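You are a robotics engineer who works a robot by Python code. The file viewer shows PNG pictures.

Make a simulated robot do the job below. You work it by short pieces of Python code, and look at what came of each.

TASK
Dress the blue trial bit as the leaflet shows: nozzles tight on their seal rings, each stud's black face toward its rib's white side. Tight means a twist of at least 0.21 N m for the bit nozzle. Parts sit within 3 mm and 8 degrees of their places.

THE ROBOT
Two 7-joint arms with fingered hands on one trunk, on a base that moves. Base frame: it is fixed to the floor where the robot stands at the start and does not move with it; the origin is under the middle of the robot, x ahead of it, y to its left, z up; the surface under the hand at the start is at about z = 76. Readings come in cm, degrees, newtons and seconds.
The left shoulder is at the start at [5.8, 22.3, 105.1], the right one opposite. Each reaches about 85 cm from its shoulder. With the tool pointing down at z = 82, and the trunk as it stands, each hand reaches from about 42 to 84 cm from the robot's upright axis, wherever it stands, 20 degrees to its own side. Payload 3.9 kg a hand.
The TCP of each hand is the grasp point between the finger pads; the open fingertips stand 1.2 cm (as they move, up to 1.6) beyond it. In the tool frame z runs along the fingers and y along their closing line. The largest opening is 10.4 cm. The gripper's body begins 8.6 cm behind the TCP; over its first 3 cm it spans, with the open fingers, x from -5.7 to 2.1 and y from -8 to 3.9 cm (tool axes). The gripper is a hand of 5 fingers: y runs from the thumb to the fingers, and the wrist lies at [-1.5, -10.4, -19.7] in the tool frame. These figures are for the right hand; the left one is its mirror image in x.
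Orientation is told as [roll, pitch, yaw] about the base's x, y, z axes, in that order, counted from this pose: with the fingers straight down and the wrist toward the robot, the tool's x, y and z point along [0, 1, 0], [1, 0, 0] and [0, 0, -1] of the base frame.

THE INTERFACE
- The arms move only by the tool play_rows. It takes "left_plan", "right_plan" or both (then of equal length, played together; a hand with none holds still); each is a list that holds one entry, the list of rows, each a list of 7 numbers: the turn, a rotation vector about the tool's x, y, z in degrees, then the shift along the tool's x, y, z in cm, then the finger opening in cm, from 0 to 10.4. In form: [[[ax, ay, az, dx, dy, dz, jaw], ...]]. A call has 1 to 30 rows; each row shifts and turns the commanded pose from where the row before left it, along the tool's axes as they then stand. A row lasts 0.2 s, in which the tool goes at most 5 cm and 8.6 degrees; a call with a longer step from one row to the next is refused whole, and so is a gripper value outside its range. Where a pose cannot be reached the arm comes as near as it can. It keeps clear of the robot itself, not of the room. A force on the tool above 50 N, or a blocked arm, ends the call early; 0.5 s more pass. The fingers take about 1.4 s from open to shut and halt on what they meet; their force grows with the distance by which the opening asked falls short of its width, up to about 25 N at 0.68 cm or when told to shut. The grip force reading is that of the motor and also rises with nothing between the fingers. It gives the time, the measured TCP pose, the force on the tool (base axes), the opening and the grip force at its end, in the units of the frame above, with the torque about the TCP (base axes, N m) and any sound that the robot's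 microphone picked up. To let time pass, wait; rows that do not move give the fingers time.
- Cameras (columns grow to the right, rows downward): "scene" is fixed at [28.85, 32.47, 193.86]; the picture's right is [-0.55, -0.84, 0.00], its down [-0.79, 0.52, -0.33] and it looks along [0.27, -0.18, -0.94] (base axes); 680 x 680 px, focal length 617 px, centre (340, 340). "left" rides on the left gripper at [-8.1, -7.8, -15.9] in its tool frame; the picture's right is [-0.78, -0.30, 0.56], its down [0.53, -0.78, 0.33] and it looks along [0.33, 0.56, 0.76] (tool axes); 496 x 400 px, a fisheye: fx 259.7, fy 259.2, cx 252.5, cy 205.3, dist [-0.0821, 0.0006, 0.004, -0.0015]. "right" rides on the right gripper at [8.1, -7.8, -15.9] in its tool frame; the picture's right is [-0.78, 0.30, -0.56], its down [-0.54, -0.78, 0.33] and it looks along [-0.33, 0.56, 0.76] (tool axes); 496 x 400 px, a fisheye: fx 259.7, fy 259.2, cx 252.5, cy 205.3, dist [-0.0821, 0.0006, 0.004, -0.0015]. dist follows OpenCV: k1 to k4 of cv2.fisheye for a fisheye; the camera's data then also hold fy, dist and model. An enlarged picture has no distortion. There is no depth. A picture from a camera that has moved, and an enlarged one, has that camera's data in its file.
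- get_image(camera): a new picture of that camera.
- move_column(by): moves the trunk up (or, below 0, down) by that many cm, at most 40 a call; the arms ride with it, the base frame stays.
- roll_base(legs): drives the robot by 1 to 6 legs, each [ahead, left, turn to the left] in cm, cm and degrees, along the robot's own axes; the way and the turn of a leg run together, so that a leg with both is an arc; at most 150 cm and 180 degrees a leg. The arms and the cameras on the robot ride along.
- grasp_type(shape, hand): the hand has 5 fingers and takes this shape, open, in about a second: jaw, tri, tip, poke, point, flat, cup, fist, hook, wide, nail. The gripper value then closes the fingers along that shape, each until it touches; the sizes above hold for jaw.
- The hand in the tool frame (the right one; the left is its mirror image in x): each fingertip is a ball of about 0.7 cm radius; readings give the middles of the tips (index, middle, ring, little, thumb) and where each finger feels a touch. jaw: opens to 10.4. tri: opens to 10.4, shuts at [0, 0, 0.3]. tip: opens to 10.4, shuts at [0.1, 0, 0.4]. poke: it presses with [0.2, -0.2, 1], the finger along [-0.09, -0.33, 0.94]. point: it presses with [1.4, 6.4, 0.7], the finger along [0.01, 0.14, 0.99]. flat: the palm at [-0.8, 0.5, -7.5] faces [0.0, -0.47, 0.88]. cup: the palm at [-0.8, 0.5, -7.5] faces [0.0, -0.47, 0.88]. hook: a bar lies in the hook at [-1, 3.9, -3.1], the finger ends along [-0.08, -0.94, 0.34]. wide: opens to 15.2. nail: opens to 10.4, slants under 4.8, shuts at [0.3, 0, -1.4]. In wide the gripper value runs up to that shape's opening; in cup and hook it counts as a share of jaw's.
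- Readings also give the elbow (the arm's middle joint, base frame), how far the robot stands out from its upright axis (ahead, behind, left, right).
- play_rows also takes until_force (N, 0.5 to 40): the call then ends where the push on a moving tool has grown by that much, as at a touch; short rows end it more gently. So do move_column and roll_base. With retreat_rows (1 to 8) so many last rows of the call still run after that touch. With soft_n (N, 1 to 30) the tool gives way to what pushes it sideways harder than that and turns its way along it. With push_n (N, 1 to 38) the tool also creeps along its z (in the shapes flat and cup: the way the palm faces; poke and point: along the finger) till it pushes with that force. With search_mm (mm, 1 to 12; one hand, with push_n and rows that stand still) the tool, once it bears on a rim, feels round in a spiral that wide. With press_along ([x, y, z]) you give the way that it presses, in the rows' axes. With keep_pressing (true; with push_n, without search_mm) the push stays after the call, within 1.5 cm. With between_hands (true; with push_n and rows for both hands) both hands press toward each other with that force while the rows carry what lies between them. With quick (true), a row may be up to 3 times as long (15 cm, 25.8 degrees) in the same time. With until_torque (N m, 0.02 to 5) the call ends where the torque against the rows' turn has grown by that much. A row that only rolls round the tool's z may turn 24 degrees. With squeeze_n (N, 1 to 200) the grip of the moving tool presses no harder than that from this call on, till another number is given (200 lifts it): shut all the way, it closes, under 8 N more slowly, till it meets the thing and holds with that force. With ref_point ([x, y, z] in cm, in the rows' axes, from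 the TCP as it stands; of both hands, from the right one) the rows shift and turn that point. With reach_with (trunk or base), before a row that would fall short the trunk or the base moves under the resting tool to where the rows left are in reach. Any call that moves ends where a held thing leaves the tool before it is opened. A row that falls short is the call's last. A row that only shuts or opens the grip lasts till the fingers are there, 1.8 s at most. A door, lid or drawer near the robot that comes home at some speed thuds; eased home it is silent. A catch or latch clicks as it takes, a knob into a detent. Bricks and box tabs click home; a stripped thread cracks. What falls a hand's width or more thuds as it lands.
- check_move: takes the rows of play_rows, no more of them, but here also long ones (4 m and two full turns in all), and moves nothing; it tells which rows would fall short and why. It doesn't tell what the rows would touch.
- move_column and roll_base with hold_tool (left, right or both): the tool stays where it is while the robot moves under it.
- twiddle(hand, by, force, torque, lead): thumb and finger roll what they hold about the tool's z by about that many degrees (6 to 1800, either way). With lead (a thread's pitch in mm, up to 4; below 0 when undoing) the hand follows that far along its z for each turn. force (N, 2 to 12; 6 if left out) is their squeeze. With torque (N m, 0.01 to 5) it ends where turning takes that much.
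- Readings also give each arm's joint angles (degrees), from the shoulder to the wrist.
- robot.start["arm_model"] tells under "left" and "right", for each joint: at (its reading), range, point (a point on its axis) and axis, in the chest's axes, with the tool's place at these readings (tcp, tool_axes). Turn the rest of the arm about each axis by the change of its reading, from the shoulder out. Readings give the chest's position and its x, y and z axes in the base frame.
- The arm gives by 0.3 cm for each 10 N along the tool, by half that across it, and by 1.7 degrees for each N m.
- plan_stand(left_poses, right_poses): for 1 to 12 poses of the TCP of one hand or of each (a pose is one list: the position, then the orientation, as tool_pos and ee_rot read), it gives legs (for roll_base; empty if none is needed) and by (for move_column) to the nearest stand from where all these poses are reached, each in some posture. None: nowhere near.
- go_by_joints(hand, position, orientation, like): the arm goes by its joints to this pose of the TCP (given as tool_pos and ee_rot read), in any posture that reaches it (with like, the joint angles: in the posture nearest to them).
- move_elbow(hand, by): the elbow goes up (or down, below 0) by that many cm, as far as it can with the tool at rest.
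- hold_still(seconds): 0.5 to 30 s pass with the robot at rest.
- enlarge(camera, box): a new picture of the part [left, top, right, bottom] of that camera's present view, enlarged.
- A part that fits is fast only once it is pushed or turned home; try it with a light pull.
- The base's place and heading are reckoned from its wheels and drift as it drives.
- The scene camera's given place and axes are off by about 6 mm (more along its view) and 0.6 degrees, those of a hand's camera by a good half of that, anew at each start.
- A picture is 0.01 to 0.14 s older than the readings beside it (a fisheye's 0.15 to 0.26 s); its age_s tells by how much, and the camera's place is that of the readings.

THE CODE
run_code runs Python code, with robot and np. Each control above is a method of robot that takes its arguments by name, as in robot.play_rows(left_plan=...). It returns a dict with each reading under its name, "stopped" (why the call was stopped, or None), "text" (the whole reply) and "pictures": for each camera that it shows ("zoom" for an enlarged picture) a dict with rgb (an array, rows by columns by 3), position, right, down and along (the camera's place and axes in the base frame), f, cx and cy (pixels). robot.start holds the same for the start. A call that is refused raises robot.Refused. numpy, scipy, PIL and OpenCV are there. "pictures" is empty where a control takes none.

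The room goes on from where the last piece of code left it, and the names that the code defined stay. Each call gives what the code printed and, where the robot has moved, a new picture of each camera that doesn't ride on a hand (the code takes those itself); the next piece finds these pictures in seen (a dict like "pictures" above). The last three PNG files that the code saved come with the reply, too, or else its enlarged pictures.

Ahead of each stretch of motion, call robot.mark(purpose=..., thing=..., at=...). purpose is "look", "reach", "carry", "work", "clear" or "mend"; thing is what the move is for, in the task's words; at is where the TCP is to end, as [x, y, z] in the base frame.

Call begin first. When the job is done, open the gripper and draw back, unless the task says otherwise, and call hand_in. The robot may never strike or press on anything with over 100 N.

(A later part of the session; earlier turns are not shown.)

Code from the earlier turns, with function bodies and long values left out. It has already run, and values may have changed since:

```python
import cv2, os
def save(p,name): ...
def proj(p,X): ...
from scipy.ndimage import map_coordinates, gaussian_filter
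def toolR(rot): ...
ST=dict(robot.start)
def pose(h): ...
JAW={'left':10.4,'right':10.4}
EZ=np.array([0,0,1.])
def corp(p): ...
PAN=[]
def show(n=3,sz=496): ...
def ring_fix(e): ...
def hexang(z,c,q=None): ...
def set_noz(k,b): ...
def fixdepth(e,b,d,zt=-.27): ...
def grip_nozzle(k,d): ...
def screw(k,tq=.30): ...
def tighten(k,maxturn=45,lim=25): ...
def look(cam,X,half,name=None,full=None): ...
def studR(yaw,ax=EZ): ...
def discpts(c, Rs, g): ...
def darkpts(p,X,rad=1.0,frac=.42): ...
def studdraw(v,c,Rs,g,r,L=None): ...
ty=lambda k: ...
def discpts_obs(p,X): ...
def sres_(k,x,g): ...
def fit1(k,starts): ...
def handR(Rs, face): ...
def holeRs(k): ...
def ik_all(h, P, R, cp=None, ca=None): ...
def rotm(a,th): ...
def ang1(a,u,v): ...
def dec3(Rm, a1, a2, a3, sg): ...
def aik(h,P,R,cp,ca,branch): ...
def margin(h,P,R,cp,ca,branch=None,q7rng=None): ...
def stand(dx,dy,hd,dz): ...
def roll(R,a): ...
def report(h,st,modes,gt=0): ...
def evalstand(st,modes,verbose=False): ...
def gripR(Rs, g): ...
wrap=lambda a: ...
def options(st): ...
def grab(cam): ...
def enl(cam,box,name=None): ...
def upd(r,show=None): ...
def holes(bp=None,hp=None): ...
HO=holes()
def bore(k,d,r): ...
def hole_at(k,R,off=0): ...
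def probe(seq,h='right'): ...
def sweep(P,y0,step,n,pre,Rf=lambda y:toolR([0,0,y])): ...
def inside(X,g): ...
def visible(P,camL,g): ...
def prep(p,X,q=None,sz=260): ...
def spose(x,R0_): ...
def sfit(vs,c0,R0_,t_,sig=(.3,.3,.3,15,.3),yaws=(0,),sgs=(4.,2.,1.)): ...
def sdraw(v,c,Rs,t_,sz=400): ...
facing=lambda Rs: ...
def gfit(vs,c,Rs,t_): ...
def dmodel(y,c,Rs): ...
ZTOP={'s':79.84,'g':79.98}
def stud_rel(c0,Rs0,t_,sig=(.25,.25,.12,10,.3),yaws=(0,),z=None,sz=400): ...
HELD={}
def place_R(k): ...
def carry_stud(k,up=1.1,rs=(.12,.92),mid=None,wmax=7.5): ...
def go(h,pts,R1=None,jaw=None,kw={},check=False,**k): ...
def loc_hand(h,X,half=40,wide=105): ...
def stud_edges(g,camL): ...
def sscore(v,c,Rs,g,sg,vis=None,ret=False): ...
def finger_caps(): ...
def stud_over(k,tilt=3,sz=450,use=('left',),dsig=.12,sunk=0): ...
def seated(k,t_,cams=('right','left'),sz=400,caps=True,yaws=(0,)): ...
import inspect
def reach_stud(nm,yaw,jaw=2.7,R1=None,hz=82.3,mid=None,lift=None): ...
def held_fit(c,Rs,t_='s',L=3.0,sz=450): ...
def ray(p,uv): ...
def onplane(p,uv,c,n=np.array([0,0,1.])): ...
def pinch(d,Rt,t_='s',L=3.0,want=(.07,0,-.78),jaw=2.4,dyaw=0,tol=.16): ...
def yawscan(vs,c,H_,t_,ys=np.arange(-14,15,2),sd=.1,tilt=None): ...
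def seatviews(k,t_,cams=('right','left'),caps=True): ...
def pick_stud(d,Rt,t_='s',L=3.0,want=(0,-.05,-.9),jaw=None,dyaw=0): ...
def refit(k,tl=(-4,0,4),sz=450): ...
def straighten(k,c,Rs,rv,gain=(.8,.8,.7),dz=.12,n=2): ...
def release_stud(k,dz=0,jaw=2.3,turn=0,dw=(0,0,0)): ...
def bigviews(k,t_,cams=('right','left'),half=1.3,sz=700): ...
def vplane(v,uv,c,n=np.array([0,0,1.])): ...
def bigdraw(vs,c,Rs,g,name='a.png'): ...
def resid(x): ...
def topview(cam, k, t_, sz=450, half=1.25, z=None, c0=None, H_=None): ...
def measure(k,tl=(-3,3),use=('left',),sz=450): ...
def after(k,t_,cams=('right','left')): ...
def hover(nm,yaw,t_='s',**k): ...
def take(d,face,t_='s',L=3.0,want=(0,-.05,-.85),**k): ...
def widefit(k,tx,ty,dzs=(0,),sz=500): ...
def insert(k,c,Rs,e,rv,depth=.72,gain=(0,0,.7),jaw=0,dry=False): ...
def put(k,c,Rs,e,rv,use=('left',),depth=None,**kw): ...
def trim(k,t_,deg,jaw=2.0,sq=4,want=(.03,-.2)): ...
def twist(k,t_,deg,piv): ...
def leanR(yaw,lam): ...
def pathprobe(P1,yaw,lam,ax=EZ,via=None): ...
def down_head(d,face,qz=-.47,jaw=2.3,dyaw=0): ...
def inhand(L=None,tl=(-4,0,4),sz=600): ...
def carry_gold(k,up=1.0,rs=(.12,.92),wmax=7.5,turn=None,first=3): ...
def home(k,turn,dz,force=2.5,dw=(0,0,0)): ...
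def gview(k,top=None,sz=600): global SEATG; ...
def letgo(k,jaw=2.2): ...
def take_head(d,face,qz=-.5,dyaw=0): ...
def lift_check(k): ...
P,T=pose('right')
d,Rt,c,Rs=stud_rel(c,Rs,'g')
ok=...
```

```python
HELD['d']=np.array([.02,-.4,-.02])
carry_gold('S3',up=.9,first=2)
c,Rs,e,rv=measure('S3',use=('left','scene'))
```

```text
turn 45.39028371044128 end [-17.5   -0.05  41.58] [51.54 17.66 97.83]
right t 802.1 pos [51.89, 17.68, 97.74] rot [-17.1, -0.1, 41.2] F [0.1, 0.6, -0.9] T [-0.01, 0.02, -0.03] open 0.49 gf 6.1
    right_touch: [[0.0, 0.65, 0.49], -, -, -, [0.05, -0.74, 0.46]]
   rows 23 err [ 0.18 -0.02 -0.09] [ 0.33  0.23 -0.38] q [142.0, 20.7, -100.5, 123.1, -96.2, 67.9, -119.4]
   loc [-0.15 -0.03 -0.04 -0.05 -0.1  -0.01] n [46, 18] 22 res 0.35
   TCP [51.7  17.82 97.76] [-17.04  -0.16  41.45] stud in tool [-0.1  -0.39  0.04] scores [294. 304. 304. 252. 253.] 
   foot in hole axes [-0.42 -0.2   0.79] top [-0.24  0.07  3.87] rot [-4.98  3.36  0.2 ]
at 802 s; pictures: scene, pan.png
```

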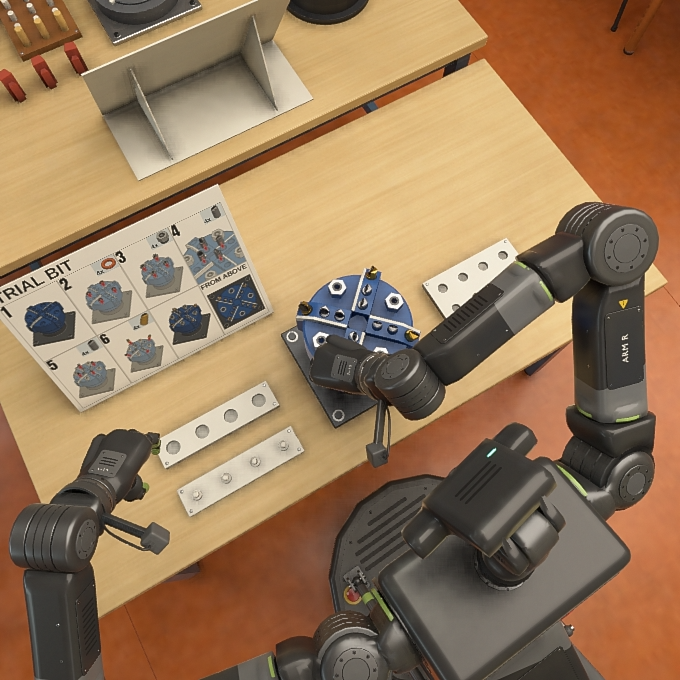

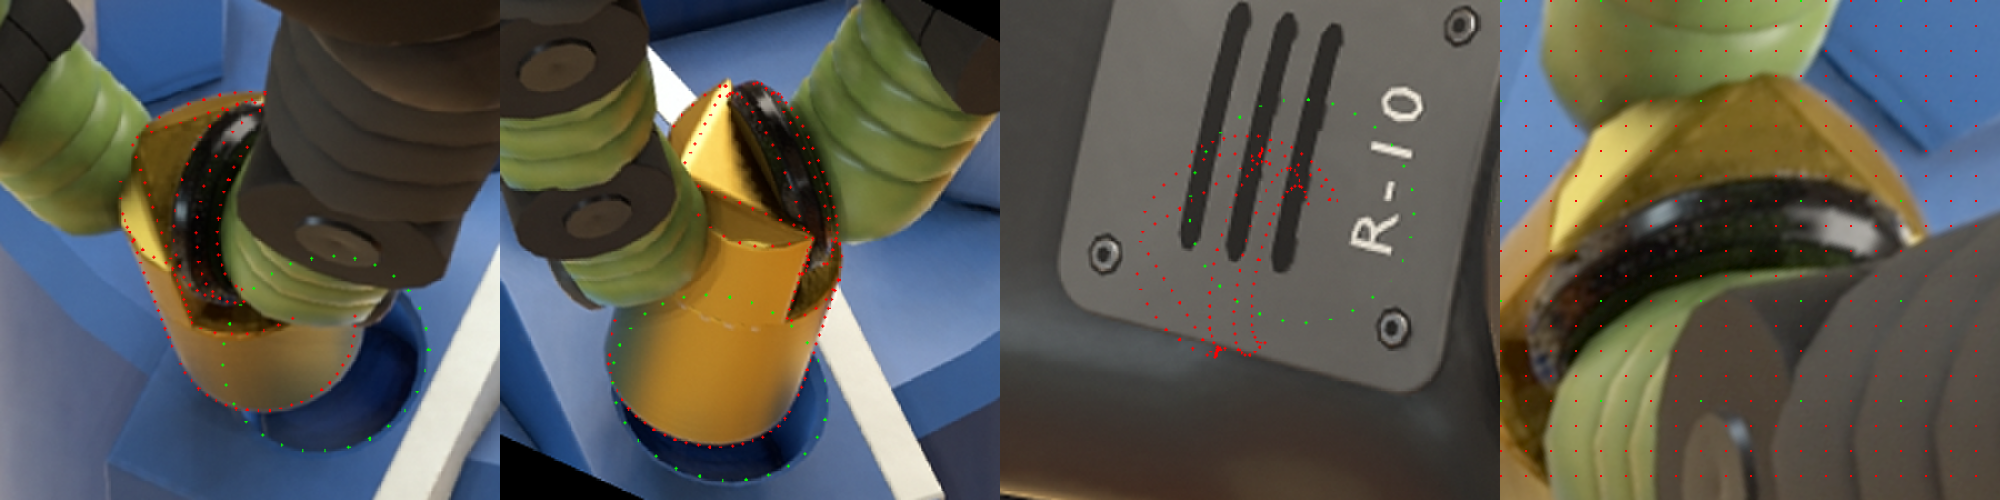

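```python
P,T=pose('right'); HELD.update(d=T.T@(c-P),R=T.T@Rs)
c_,Rs_,e_,rv_=measure('S3')
if np.abs(e_-e).max()<.15:
    rv_[2]=np.clip(rv_[2],-1.5,1.5)
    c,Rs,e,rv=put('S3',c_,Rs_,e_,rv_,gain=(.9,.8,.5),depth=1.1)
```

```text
loc [-0.17 -0.03 -0.04 -0.05 -0.09 -0.01] n [47, 17] 20 res 0.33
   TCP [51.71 17.81 97.76] [-17.03  -0.16  41.47] stud in tool [-0.15 -0.4   0.06] scores [262. 264. 264. 250. 264.] 
   foot in hole axes [-0.4  -0.19  0.76] top [-0.23  0.12  3.84] rot [-5.74  3.11 -0.18]
STOPPED: stopped in row 7 (right hand): the force on the tool changed by as much as was asked; the commanded pose now lies on the row's line, as far along as the tool got
right t 804.1 pos [51.87, 17.29, 96.96] rot [-22.3, 2.2, 40.4] F [0.4, 0.7, -0.8] T [-0.01, 0.02, 0.03] open 0.5 gf 5.7
    right_touch: [[0.03, 0.6, 0.53], -, -, -, [0.02, -0.7, 0.37]]
depth asked 1.1
   loc [-0.08  0.02 -0.01  0.11  0.08  0.16] n [24, 8] 26 res 0.57
   TCP [51.91 17.19 96.71] [-22.29   2.18  40.49] stud in tool [-0.01 -0.48 -0.1 ] scores [191. 150. 204. 206. 211.] 
   foot in hole axes [ 0.01  0.04 -0.27] top [0.11 0.1  2.83] rot [-1.04  1.87  1.46]
at 804 s; pictures: scene, pan.png
```

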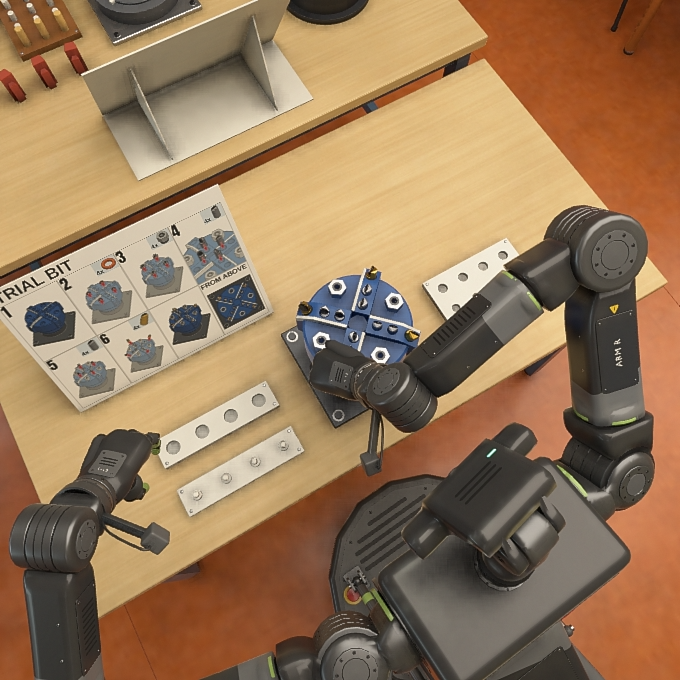

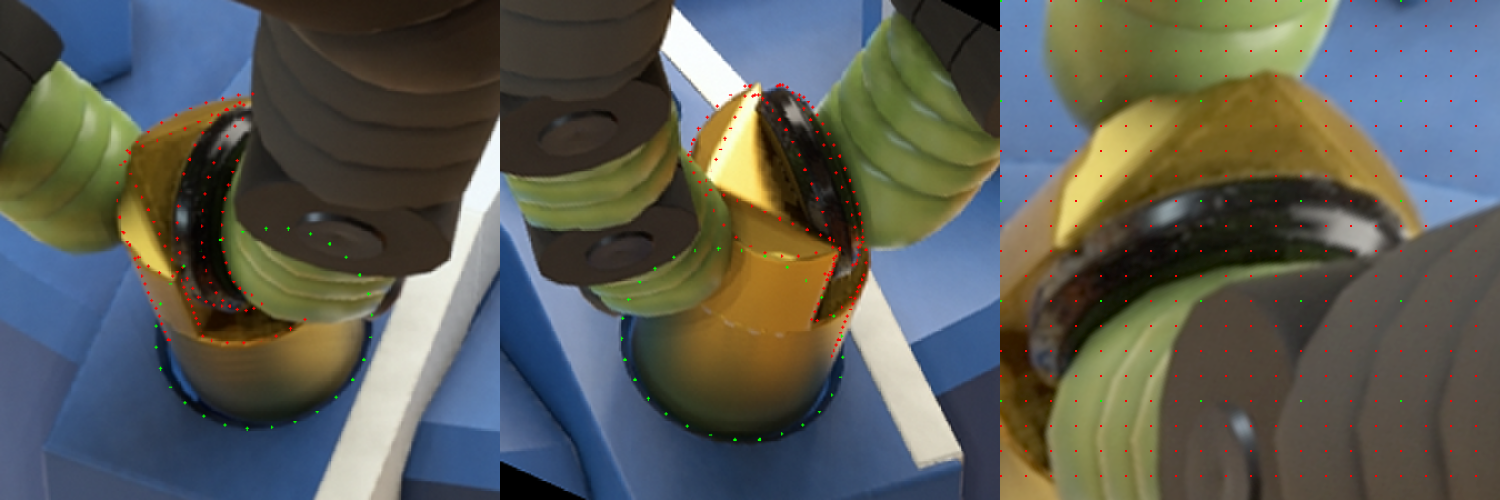

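```python
e=np.array([.03,.05,e[2]]); rv[2]=0
c,Rs,e,rv=put('S3',c,Rs,e,rv,gain=(.8,.8,0),depth=1.15)
```

```text
right t 805.8 pos [52.18, 17.04, 96.06] rot [-23.3, 3.5, 39.8] F [0.7, 0.5, -1.0] T [0.06, 0.0, 0.03] open 0.5 gf 5.9
    right_touch: [[-0.02, 0.63, 0.47], -, -, -, [0.09, -0.62, 0.45]]
depth asked 1.15
   loc [ 0.44  0.02 -0.02  0.29 -0.32  0.03] n [21, 0] 6 res 0.36
   TCP [52.11 17.24 96.14] [-23.38   3.57  39.39] stud in tool [-0.02 -0.49 -0.13] scores [205. 212. 175. 201. 172.] 
   foot in hole axes [-0.04 -0.26 -0.78] top [-0.07 -0.05  2.32] rot [-3.89 -0.7  -2.18]
at 806 s; pictures: scene, pan.png
```

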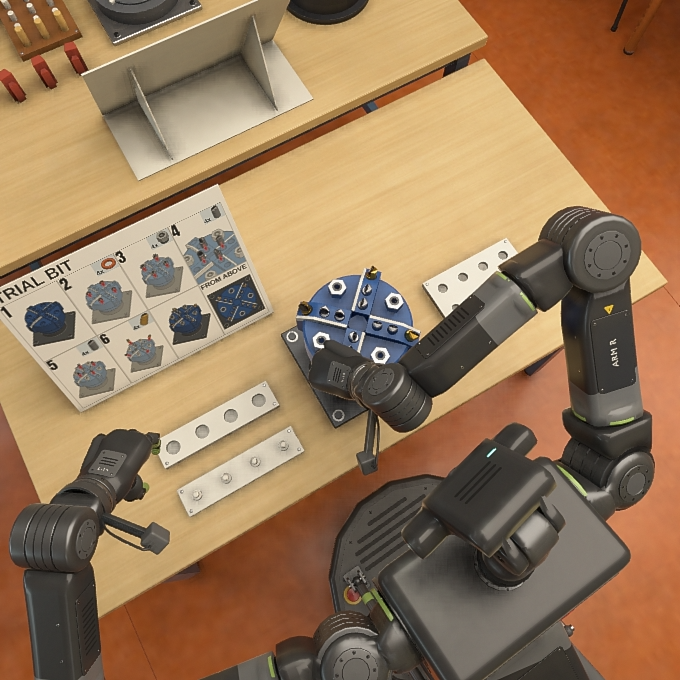

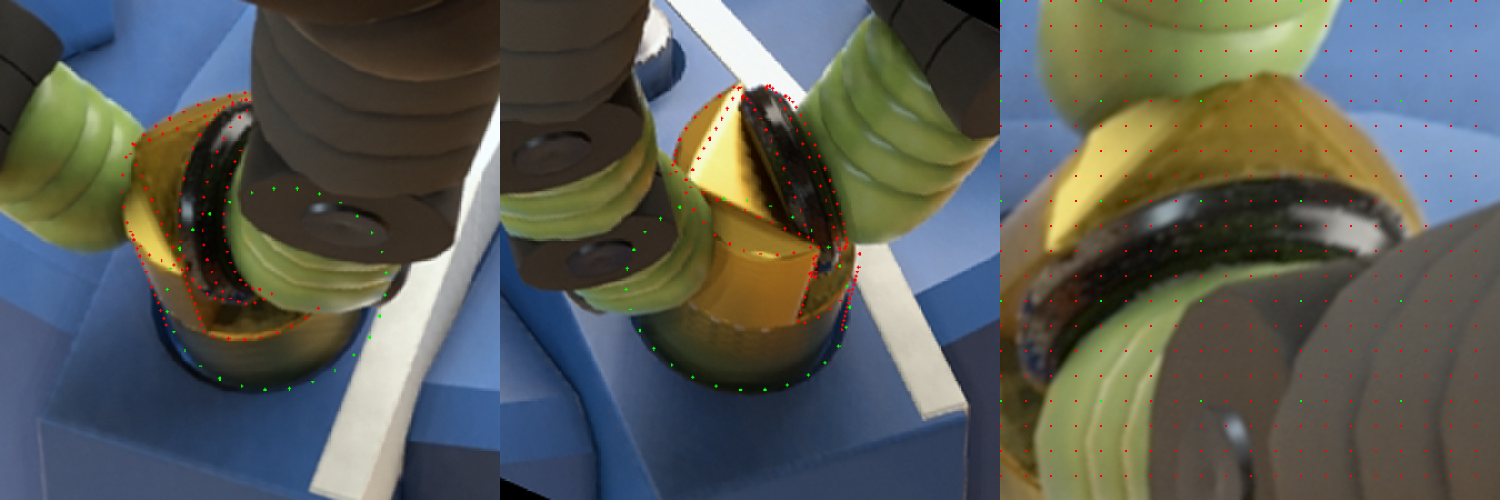

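```python
H_=holeRs('S3'); cc=HO['S3'][0]+H_@[0,0,2.2]
save(topview('left',None,'g',700,half=1.4,c0=cc,H_=H_),'a.png')
```

```text
at 806 s; pictures: a.png
```

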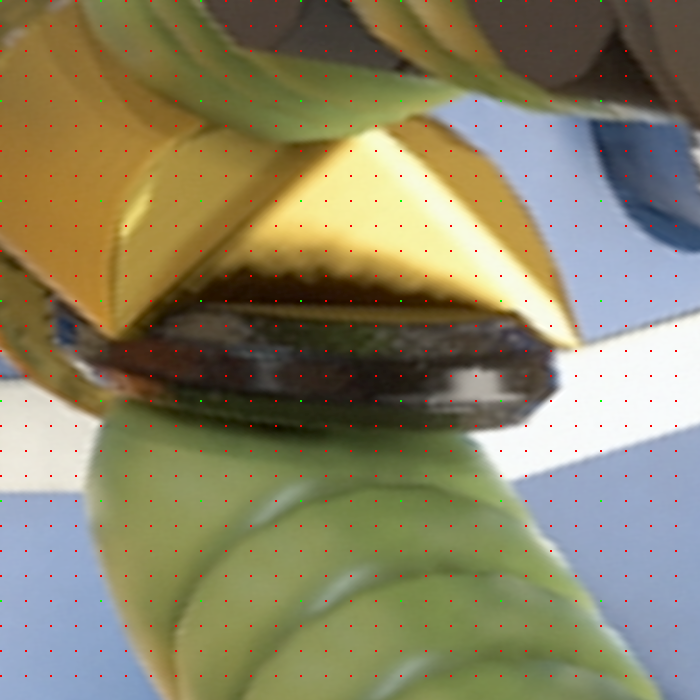

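```python
home('S3',0,.85,force=3)
P,T=pose('right'); print('TCP over mouth',(P-HO['S3'][0])@HO['S3'][1])
if (P-HO['S3'][0])@HO['S3'][1]<1.85:
    letgo('S3')
e,rv=seated('S3','g',sz=550); PAN.append(topview('left','S3','g',550,half=1.4)); show(3,550)
```

```text
STOPPED: stopped in row 7 (right hand): the force on the tool changed by as much as was asked; the commanded pose now lies on the row's line, as far along as the tool got
right t 807.7 pos [52.22, 16.98, 95.64] rot [-23.3, 3.4, 39.7] F [-1.1, 0.7, 1.5] T [-0.02, -0.01, -0.03] open 0.48 gf 5.6
    right_touch: [[-0.01, 0.55, 0.54], -, -, -, [0.02, -0.72, 0.48]]
went 0.528626240266368
TCP over mouth 1.6275544786968754
right t 809.6 pos [52.17, 16.77, 95.63] rot [-23.3, 3.4, 39.7] F [0.1, 0.7, 0.2] T [0.01, -0.02, 0.01] open 2.27 gf 0.0
    right_mean force: [-0.22, 0.43, 0.3]
   loc [-0.03 -0.03  0.01  0.06 -0.04  0.03] n [12, 2] 0 res 0.38
    S3 top in hole axes [-0.02 -0.09  1.72] rot [-1.21  0.36  0.13] [123, 122]
at 810 s; pictures: scene, pan.png
```

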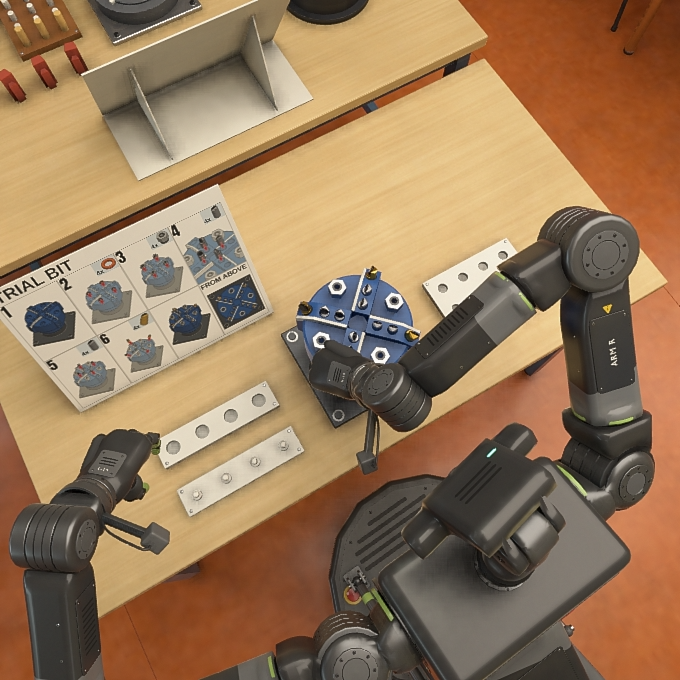

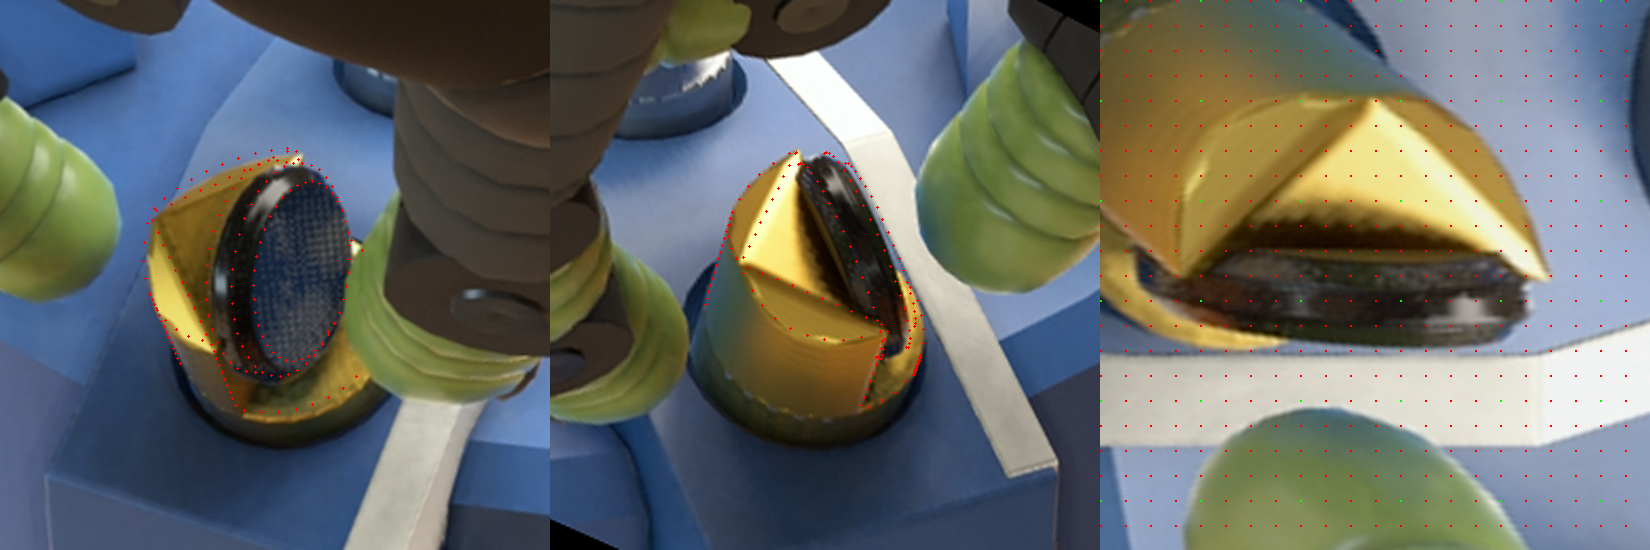

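```python
P,T=pose('right'); ax=HO['S3'][1]; X=np.array([50.,-13,106])
robot.mark(purpose='clear',thing='trial bit',at=list(X))
go('right',[P+ax*3,P+ax*7,[49.5,13,107],X],toolR([0,0,10]),jaw=8,check=True,rs=(.12,1),js=(.2,.9))
z=look('scene',[58.3,9.3,95],72); save(cv2.resize(z['rgb'],(1000,1000),interpolation=cv2.INTER_CUBIC),'b.png')
save(np.vstack([np.hstack([topview('scene',r_+n,'g' if n=='3' else 's',400,half=1.5) for r_ in 'NWSE']) for n in '123']),'a.png')
for k in [r_+n for n in '123' for r_ in 'NWSE']: seated(k,'g' if k[1]=='3' else 's',cams=('scene',),caps=False)
PAN.clear()
```

```text
right t 813.8 pos [50.08, -13.12, 106.02] rot [0.2, 0.0, 9.9] F [0.1, 0.9, -0.2] T [0.01, -0.01, 0.01] open 8.0 gf 0.0
   rows 16 err [-0.09 -0.16  0.02] [ 0.2   0.03 -0.1 ] q [148.8, 76.3, -94.2, 123.8, -79.7, 89.9, -140.1]
    N1 top in hole axes [0.02 0.02 1.5 ] rot [ 0.72 -0.74  0.12] [121]
    W1 top in hole axes [ 0.02 -0.02  1.51] rot [ 0.37 -2.1   1.14] [148]
    S1 top in hole axes [ 0.02 -0.04  1.51] rot [-0.61 -0.27 -3.3 ] [140]
    E1 top in hole axes [-0.04 -0.02  1.49] rot [-0.12  1.15  3.39] [104]
    N2 top in hole axes [-0.03  0.03  1.44] rot [ 0.6  -0.69  0.5 ] [120]
    W2 top in hole axes [ 0.08 -0.    1.48] rot [ 0.86 -2.19  4.92] [146]
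    S2 top in hole axes [-0.01 -0.03  1.49] rot [-0.46 -0.8   1.63] [137]
    E2 top in hole axes [-0.03 -0.    1.47] rot [-0.22  1.1   6.51] [108]
    N3 top in hole axes [-0.01 -0.03  1.65] rot [0.25 0.07 1.71] [135]
    W3 top in hole axes [ 0.   -0.07  1.64] rot [ 0.21 -0.72  3.41] [140]
    S3 top in hole axes [-0.02 -0.03  1.6 ] rot [-0.42 -1.2   1.41] [140]
    E3 top in hole axes [-0.02 -0.04  1.59] rot [ 0.47  1.36 -2.49] [118]
at 814 s; pictures: scene, b.png, a.png
```

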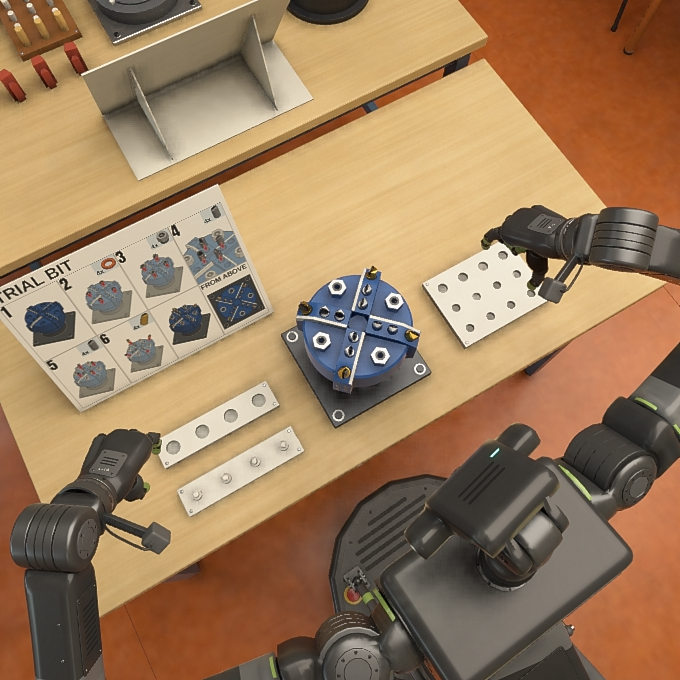

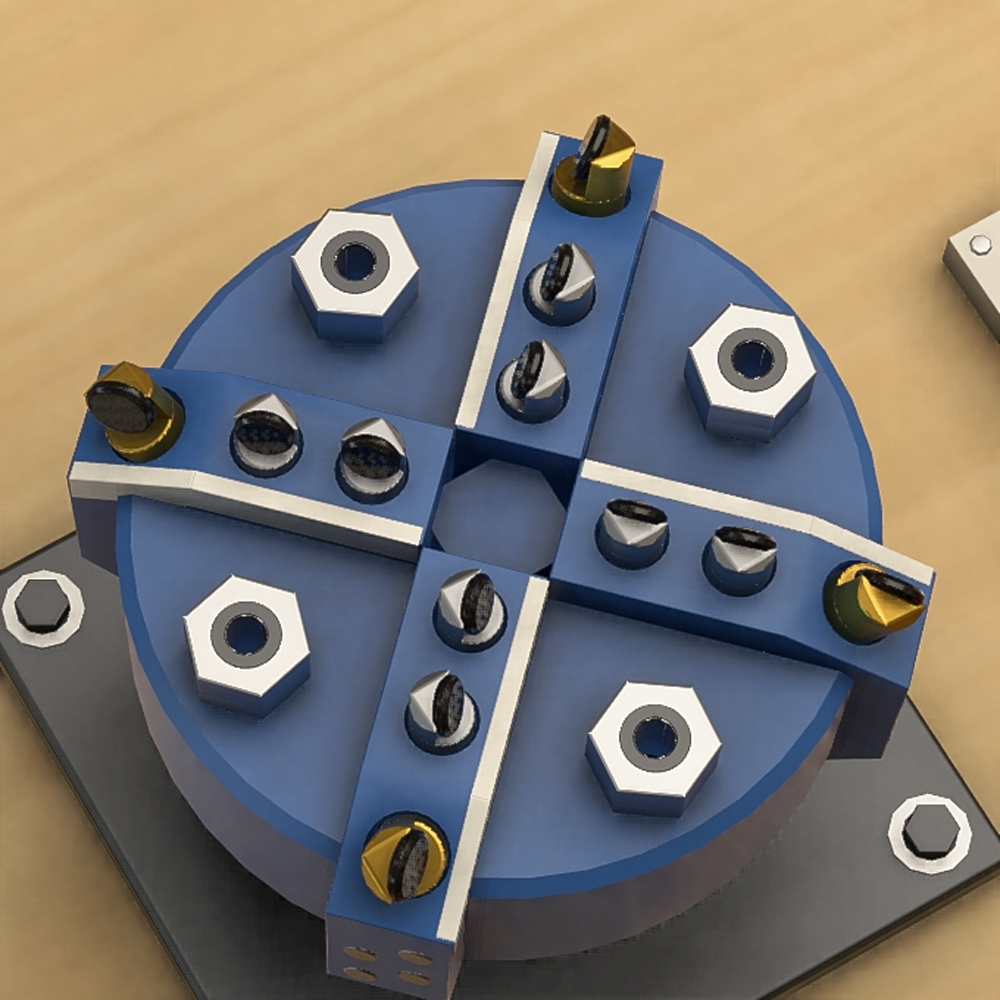

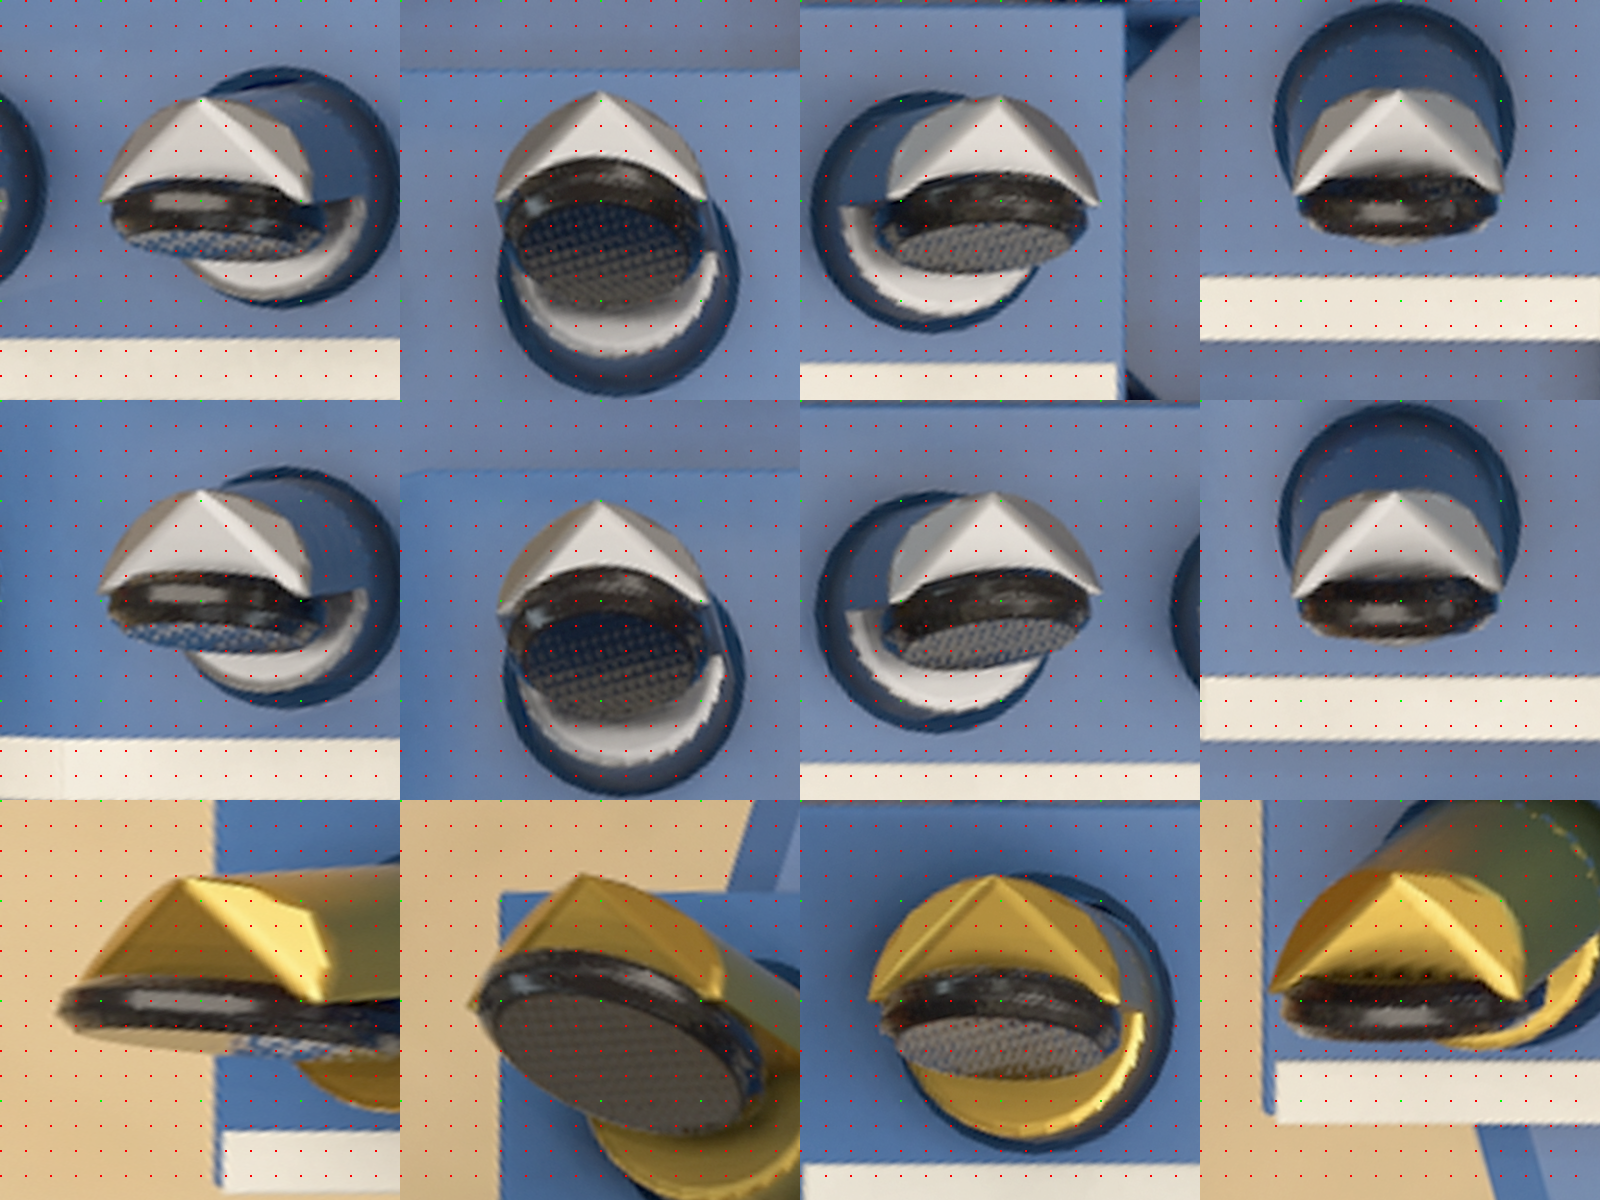

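```python
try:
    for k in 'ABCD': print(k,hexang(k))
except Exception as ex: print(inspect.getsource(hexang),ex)
z=enl('scene',[0,170,290,420]); save(cv2.resize(z['rgb'],None,fx=1.6,fy=1.6,interpolation=cv2.INTER_CUBIC),'a.png')
z=enl('scene',[200,265,275,340]); save(z['rgb'],'b.png')
print(JAW, ST.get('left_opening'), pose('left')[0])
```

```text
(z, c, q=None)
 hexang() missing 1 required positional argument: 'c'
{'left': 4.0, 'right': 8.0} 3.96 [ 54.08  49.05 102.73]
at 814 s; pictures: a.png, b.png
```

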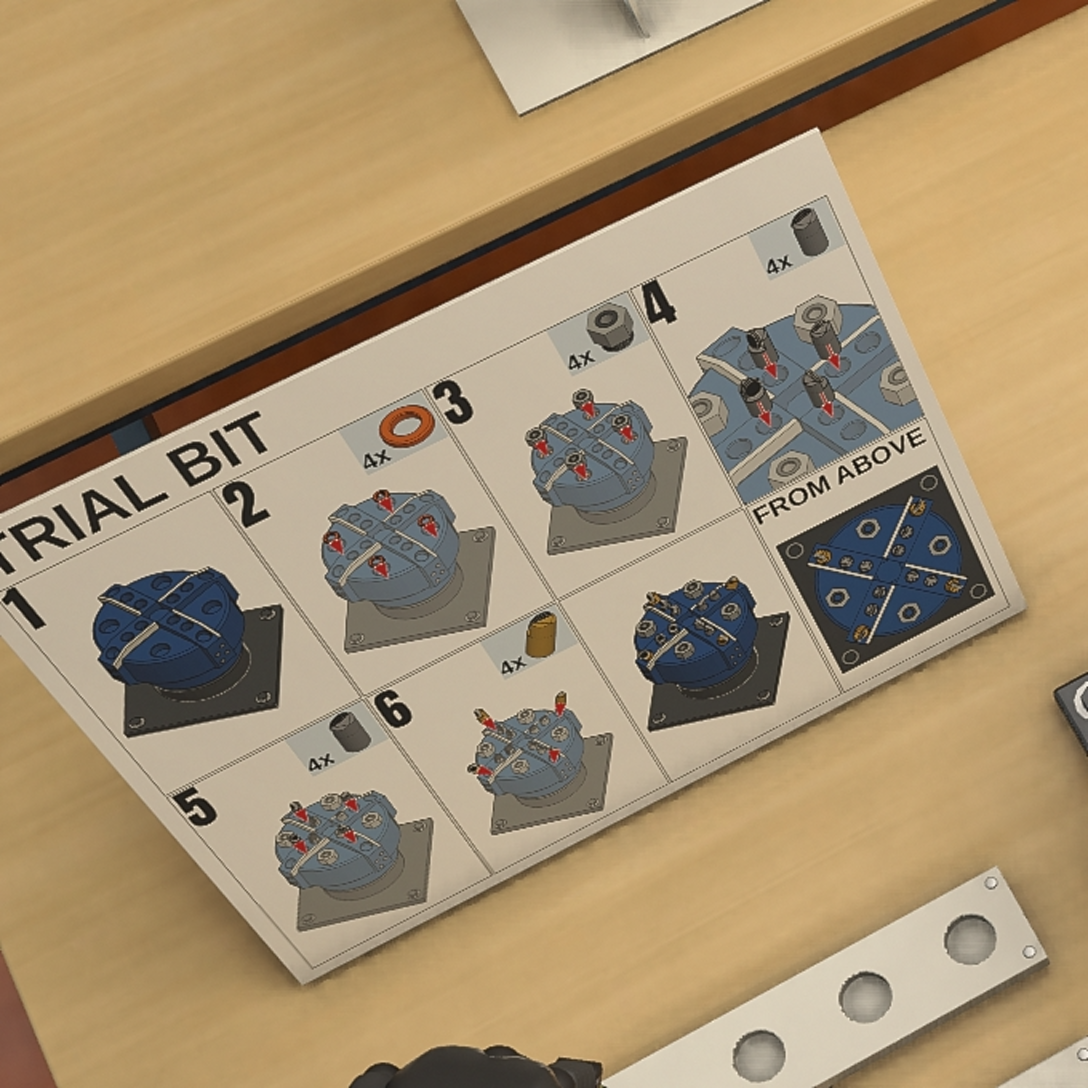

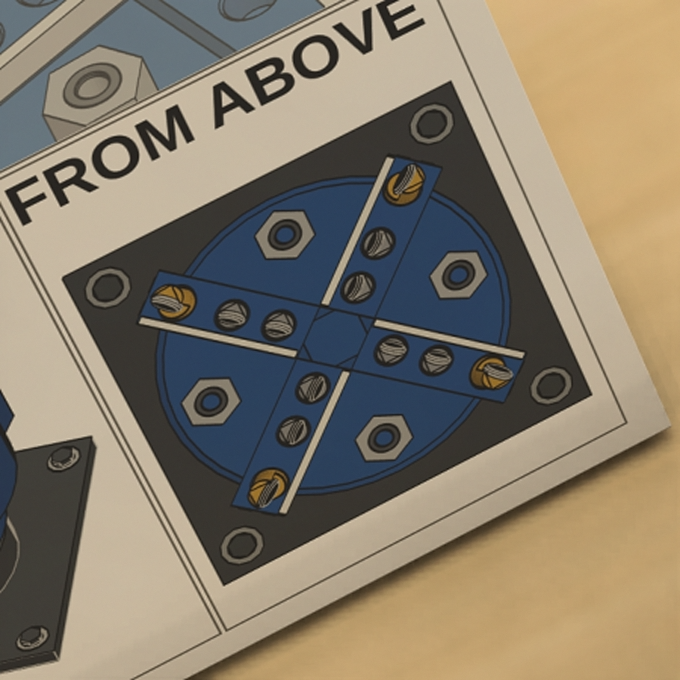

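```python
print(ZTOP)
for k,a0 in zip('ABCD',(20.75,14.5,21,9.25)):
    zt=ZTOP[k] if isinstance(ZTOP,dict) else ZTOP
    c=np.r_[HO[k][0][:2],zt]; z=look('scene',c,14); print(k,hexang(z,c),'was',a0)
```

```text
{'s': 79.84, 'g': 79.94}
Traceback (most recent call last):
  File "code190", line 3, in <module>
    zt=ZTOP[k] if isinstance(ZTOP,dict) else ZTOP
       ~~~~^^^
KeyError: 'A'
at 814 s; pictures: none, as the robot has not moved
```

```python
def hexscore(z,c,a):
    q=corp(z); im=hexscore.im; s=np.linspace(-.6,.6,15); an=np.radians(a+60*np.arange(6)); e=np.stack([np.cos(an),np.sin(an),0*an],1); t=np.cross(EZ,e)
    def f(rr):
        uv=proj(q,c+rr*e[:,None]+s[None,:,None]*t[:,None]); return np.stack([map_coordinates(im[...,k],[uv[...,1]-.5,uv[...,0]-.5],order=1) for k in range(3)],-1)
    return max(np.sqrt(np.linalg.norm(f(ap-.025)-f(ap+.025),axis=-1)).mean() for ap in (1.35,1.38,1.41))
for k,a0 in zip('ABCD',(20.75,14.5,21,9.25)):
    c=np.r_[HO[k][0][:2],95.5]; z=look('scene',c,16); hexscore.im=gaussian_filter(z['rgb'].astype(float),(1,1,0))
    zs=np.arange(94.4,97,.05); S=[max(hexscore(z,np.r_[c[:2],h],a) for a in range(0,60,4)) for h in zs]; h=zs[np.argmax(S)]
    print(k,'top z',round(h,2),'flat',hexang(z,np.r_[c[:2],h]),'was',a0)
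```

```text
A top z 95.4 flat 20.75 was 20.75
B top z 95.4 flat 14.75 was 14.5
C top z 95.4 flat 20.75 was 21
D top z 95.35 flat 9.5 was 9.25
at 814 s; pictures: 1621_zoom.png, 1623_zoom.png, 1625_zoom.png
```

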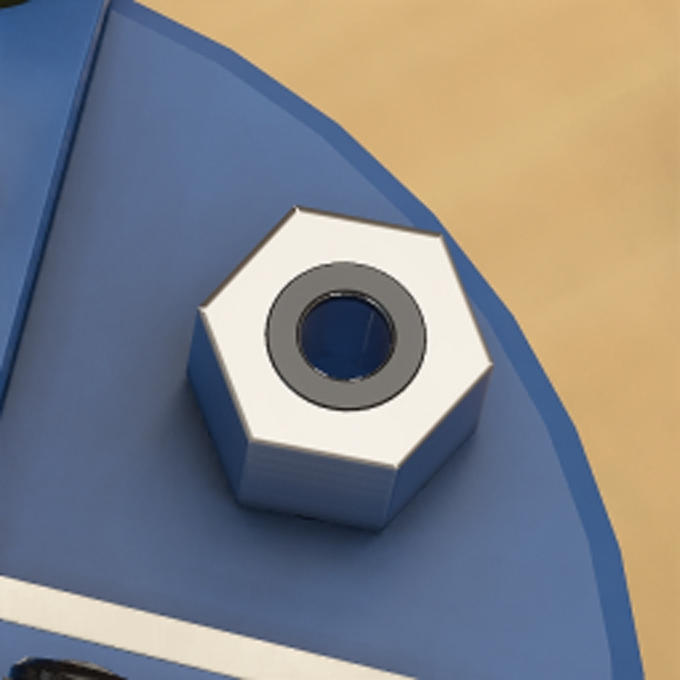

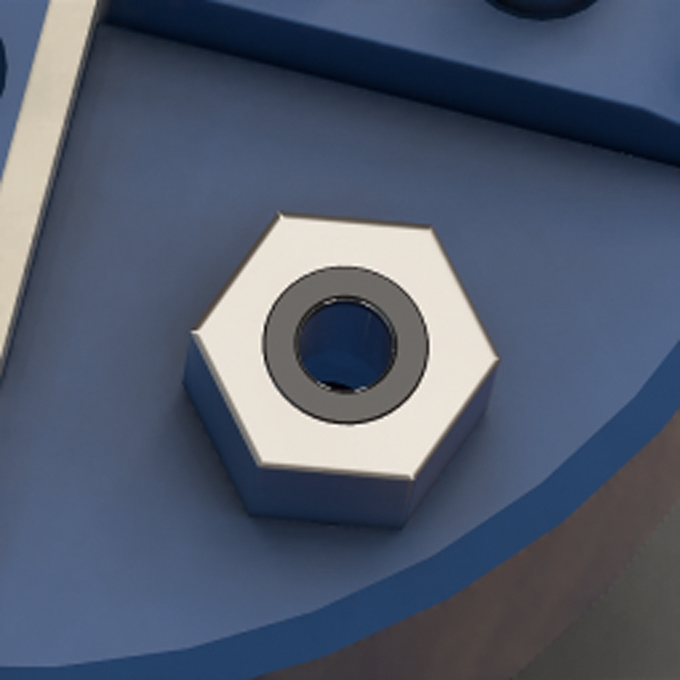

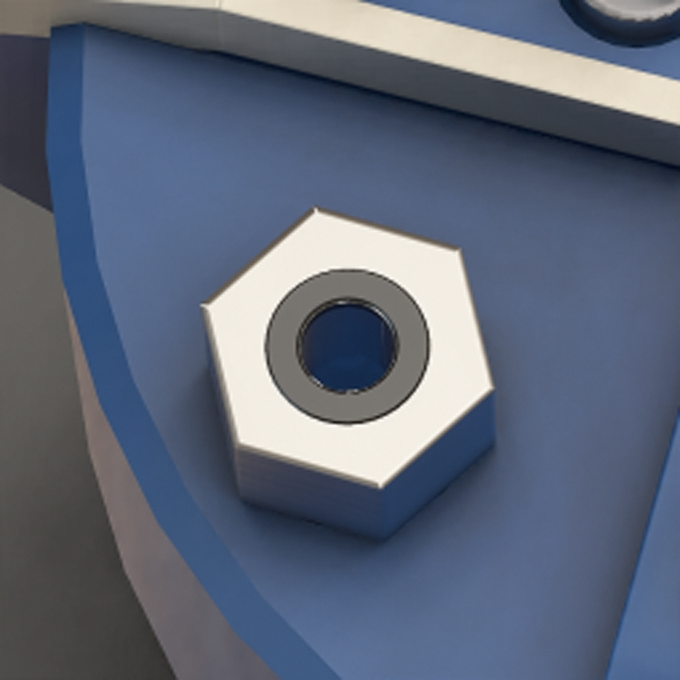

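Request:
hand_in()

```text
Handed in.
```

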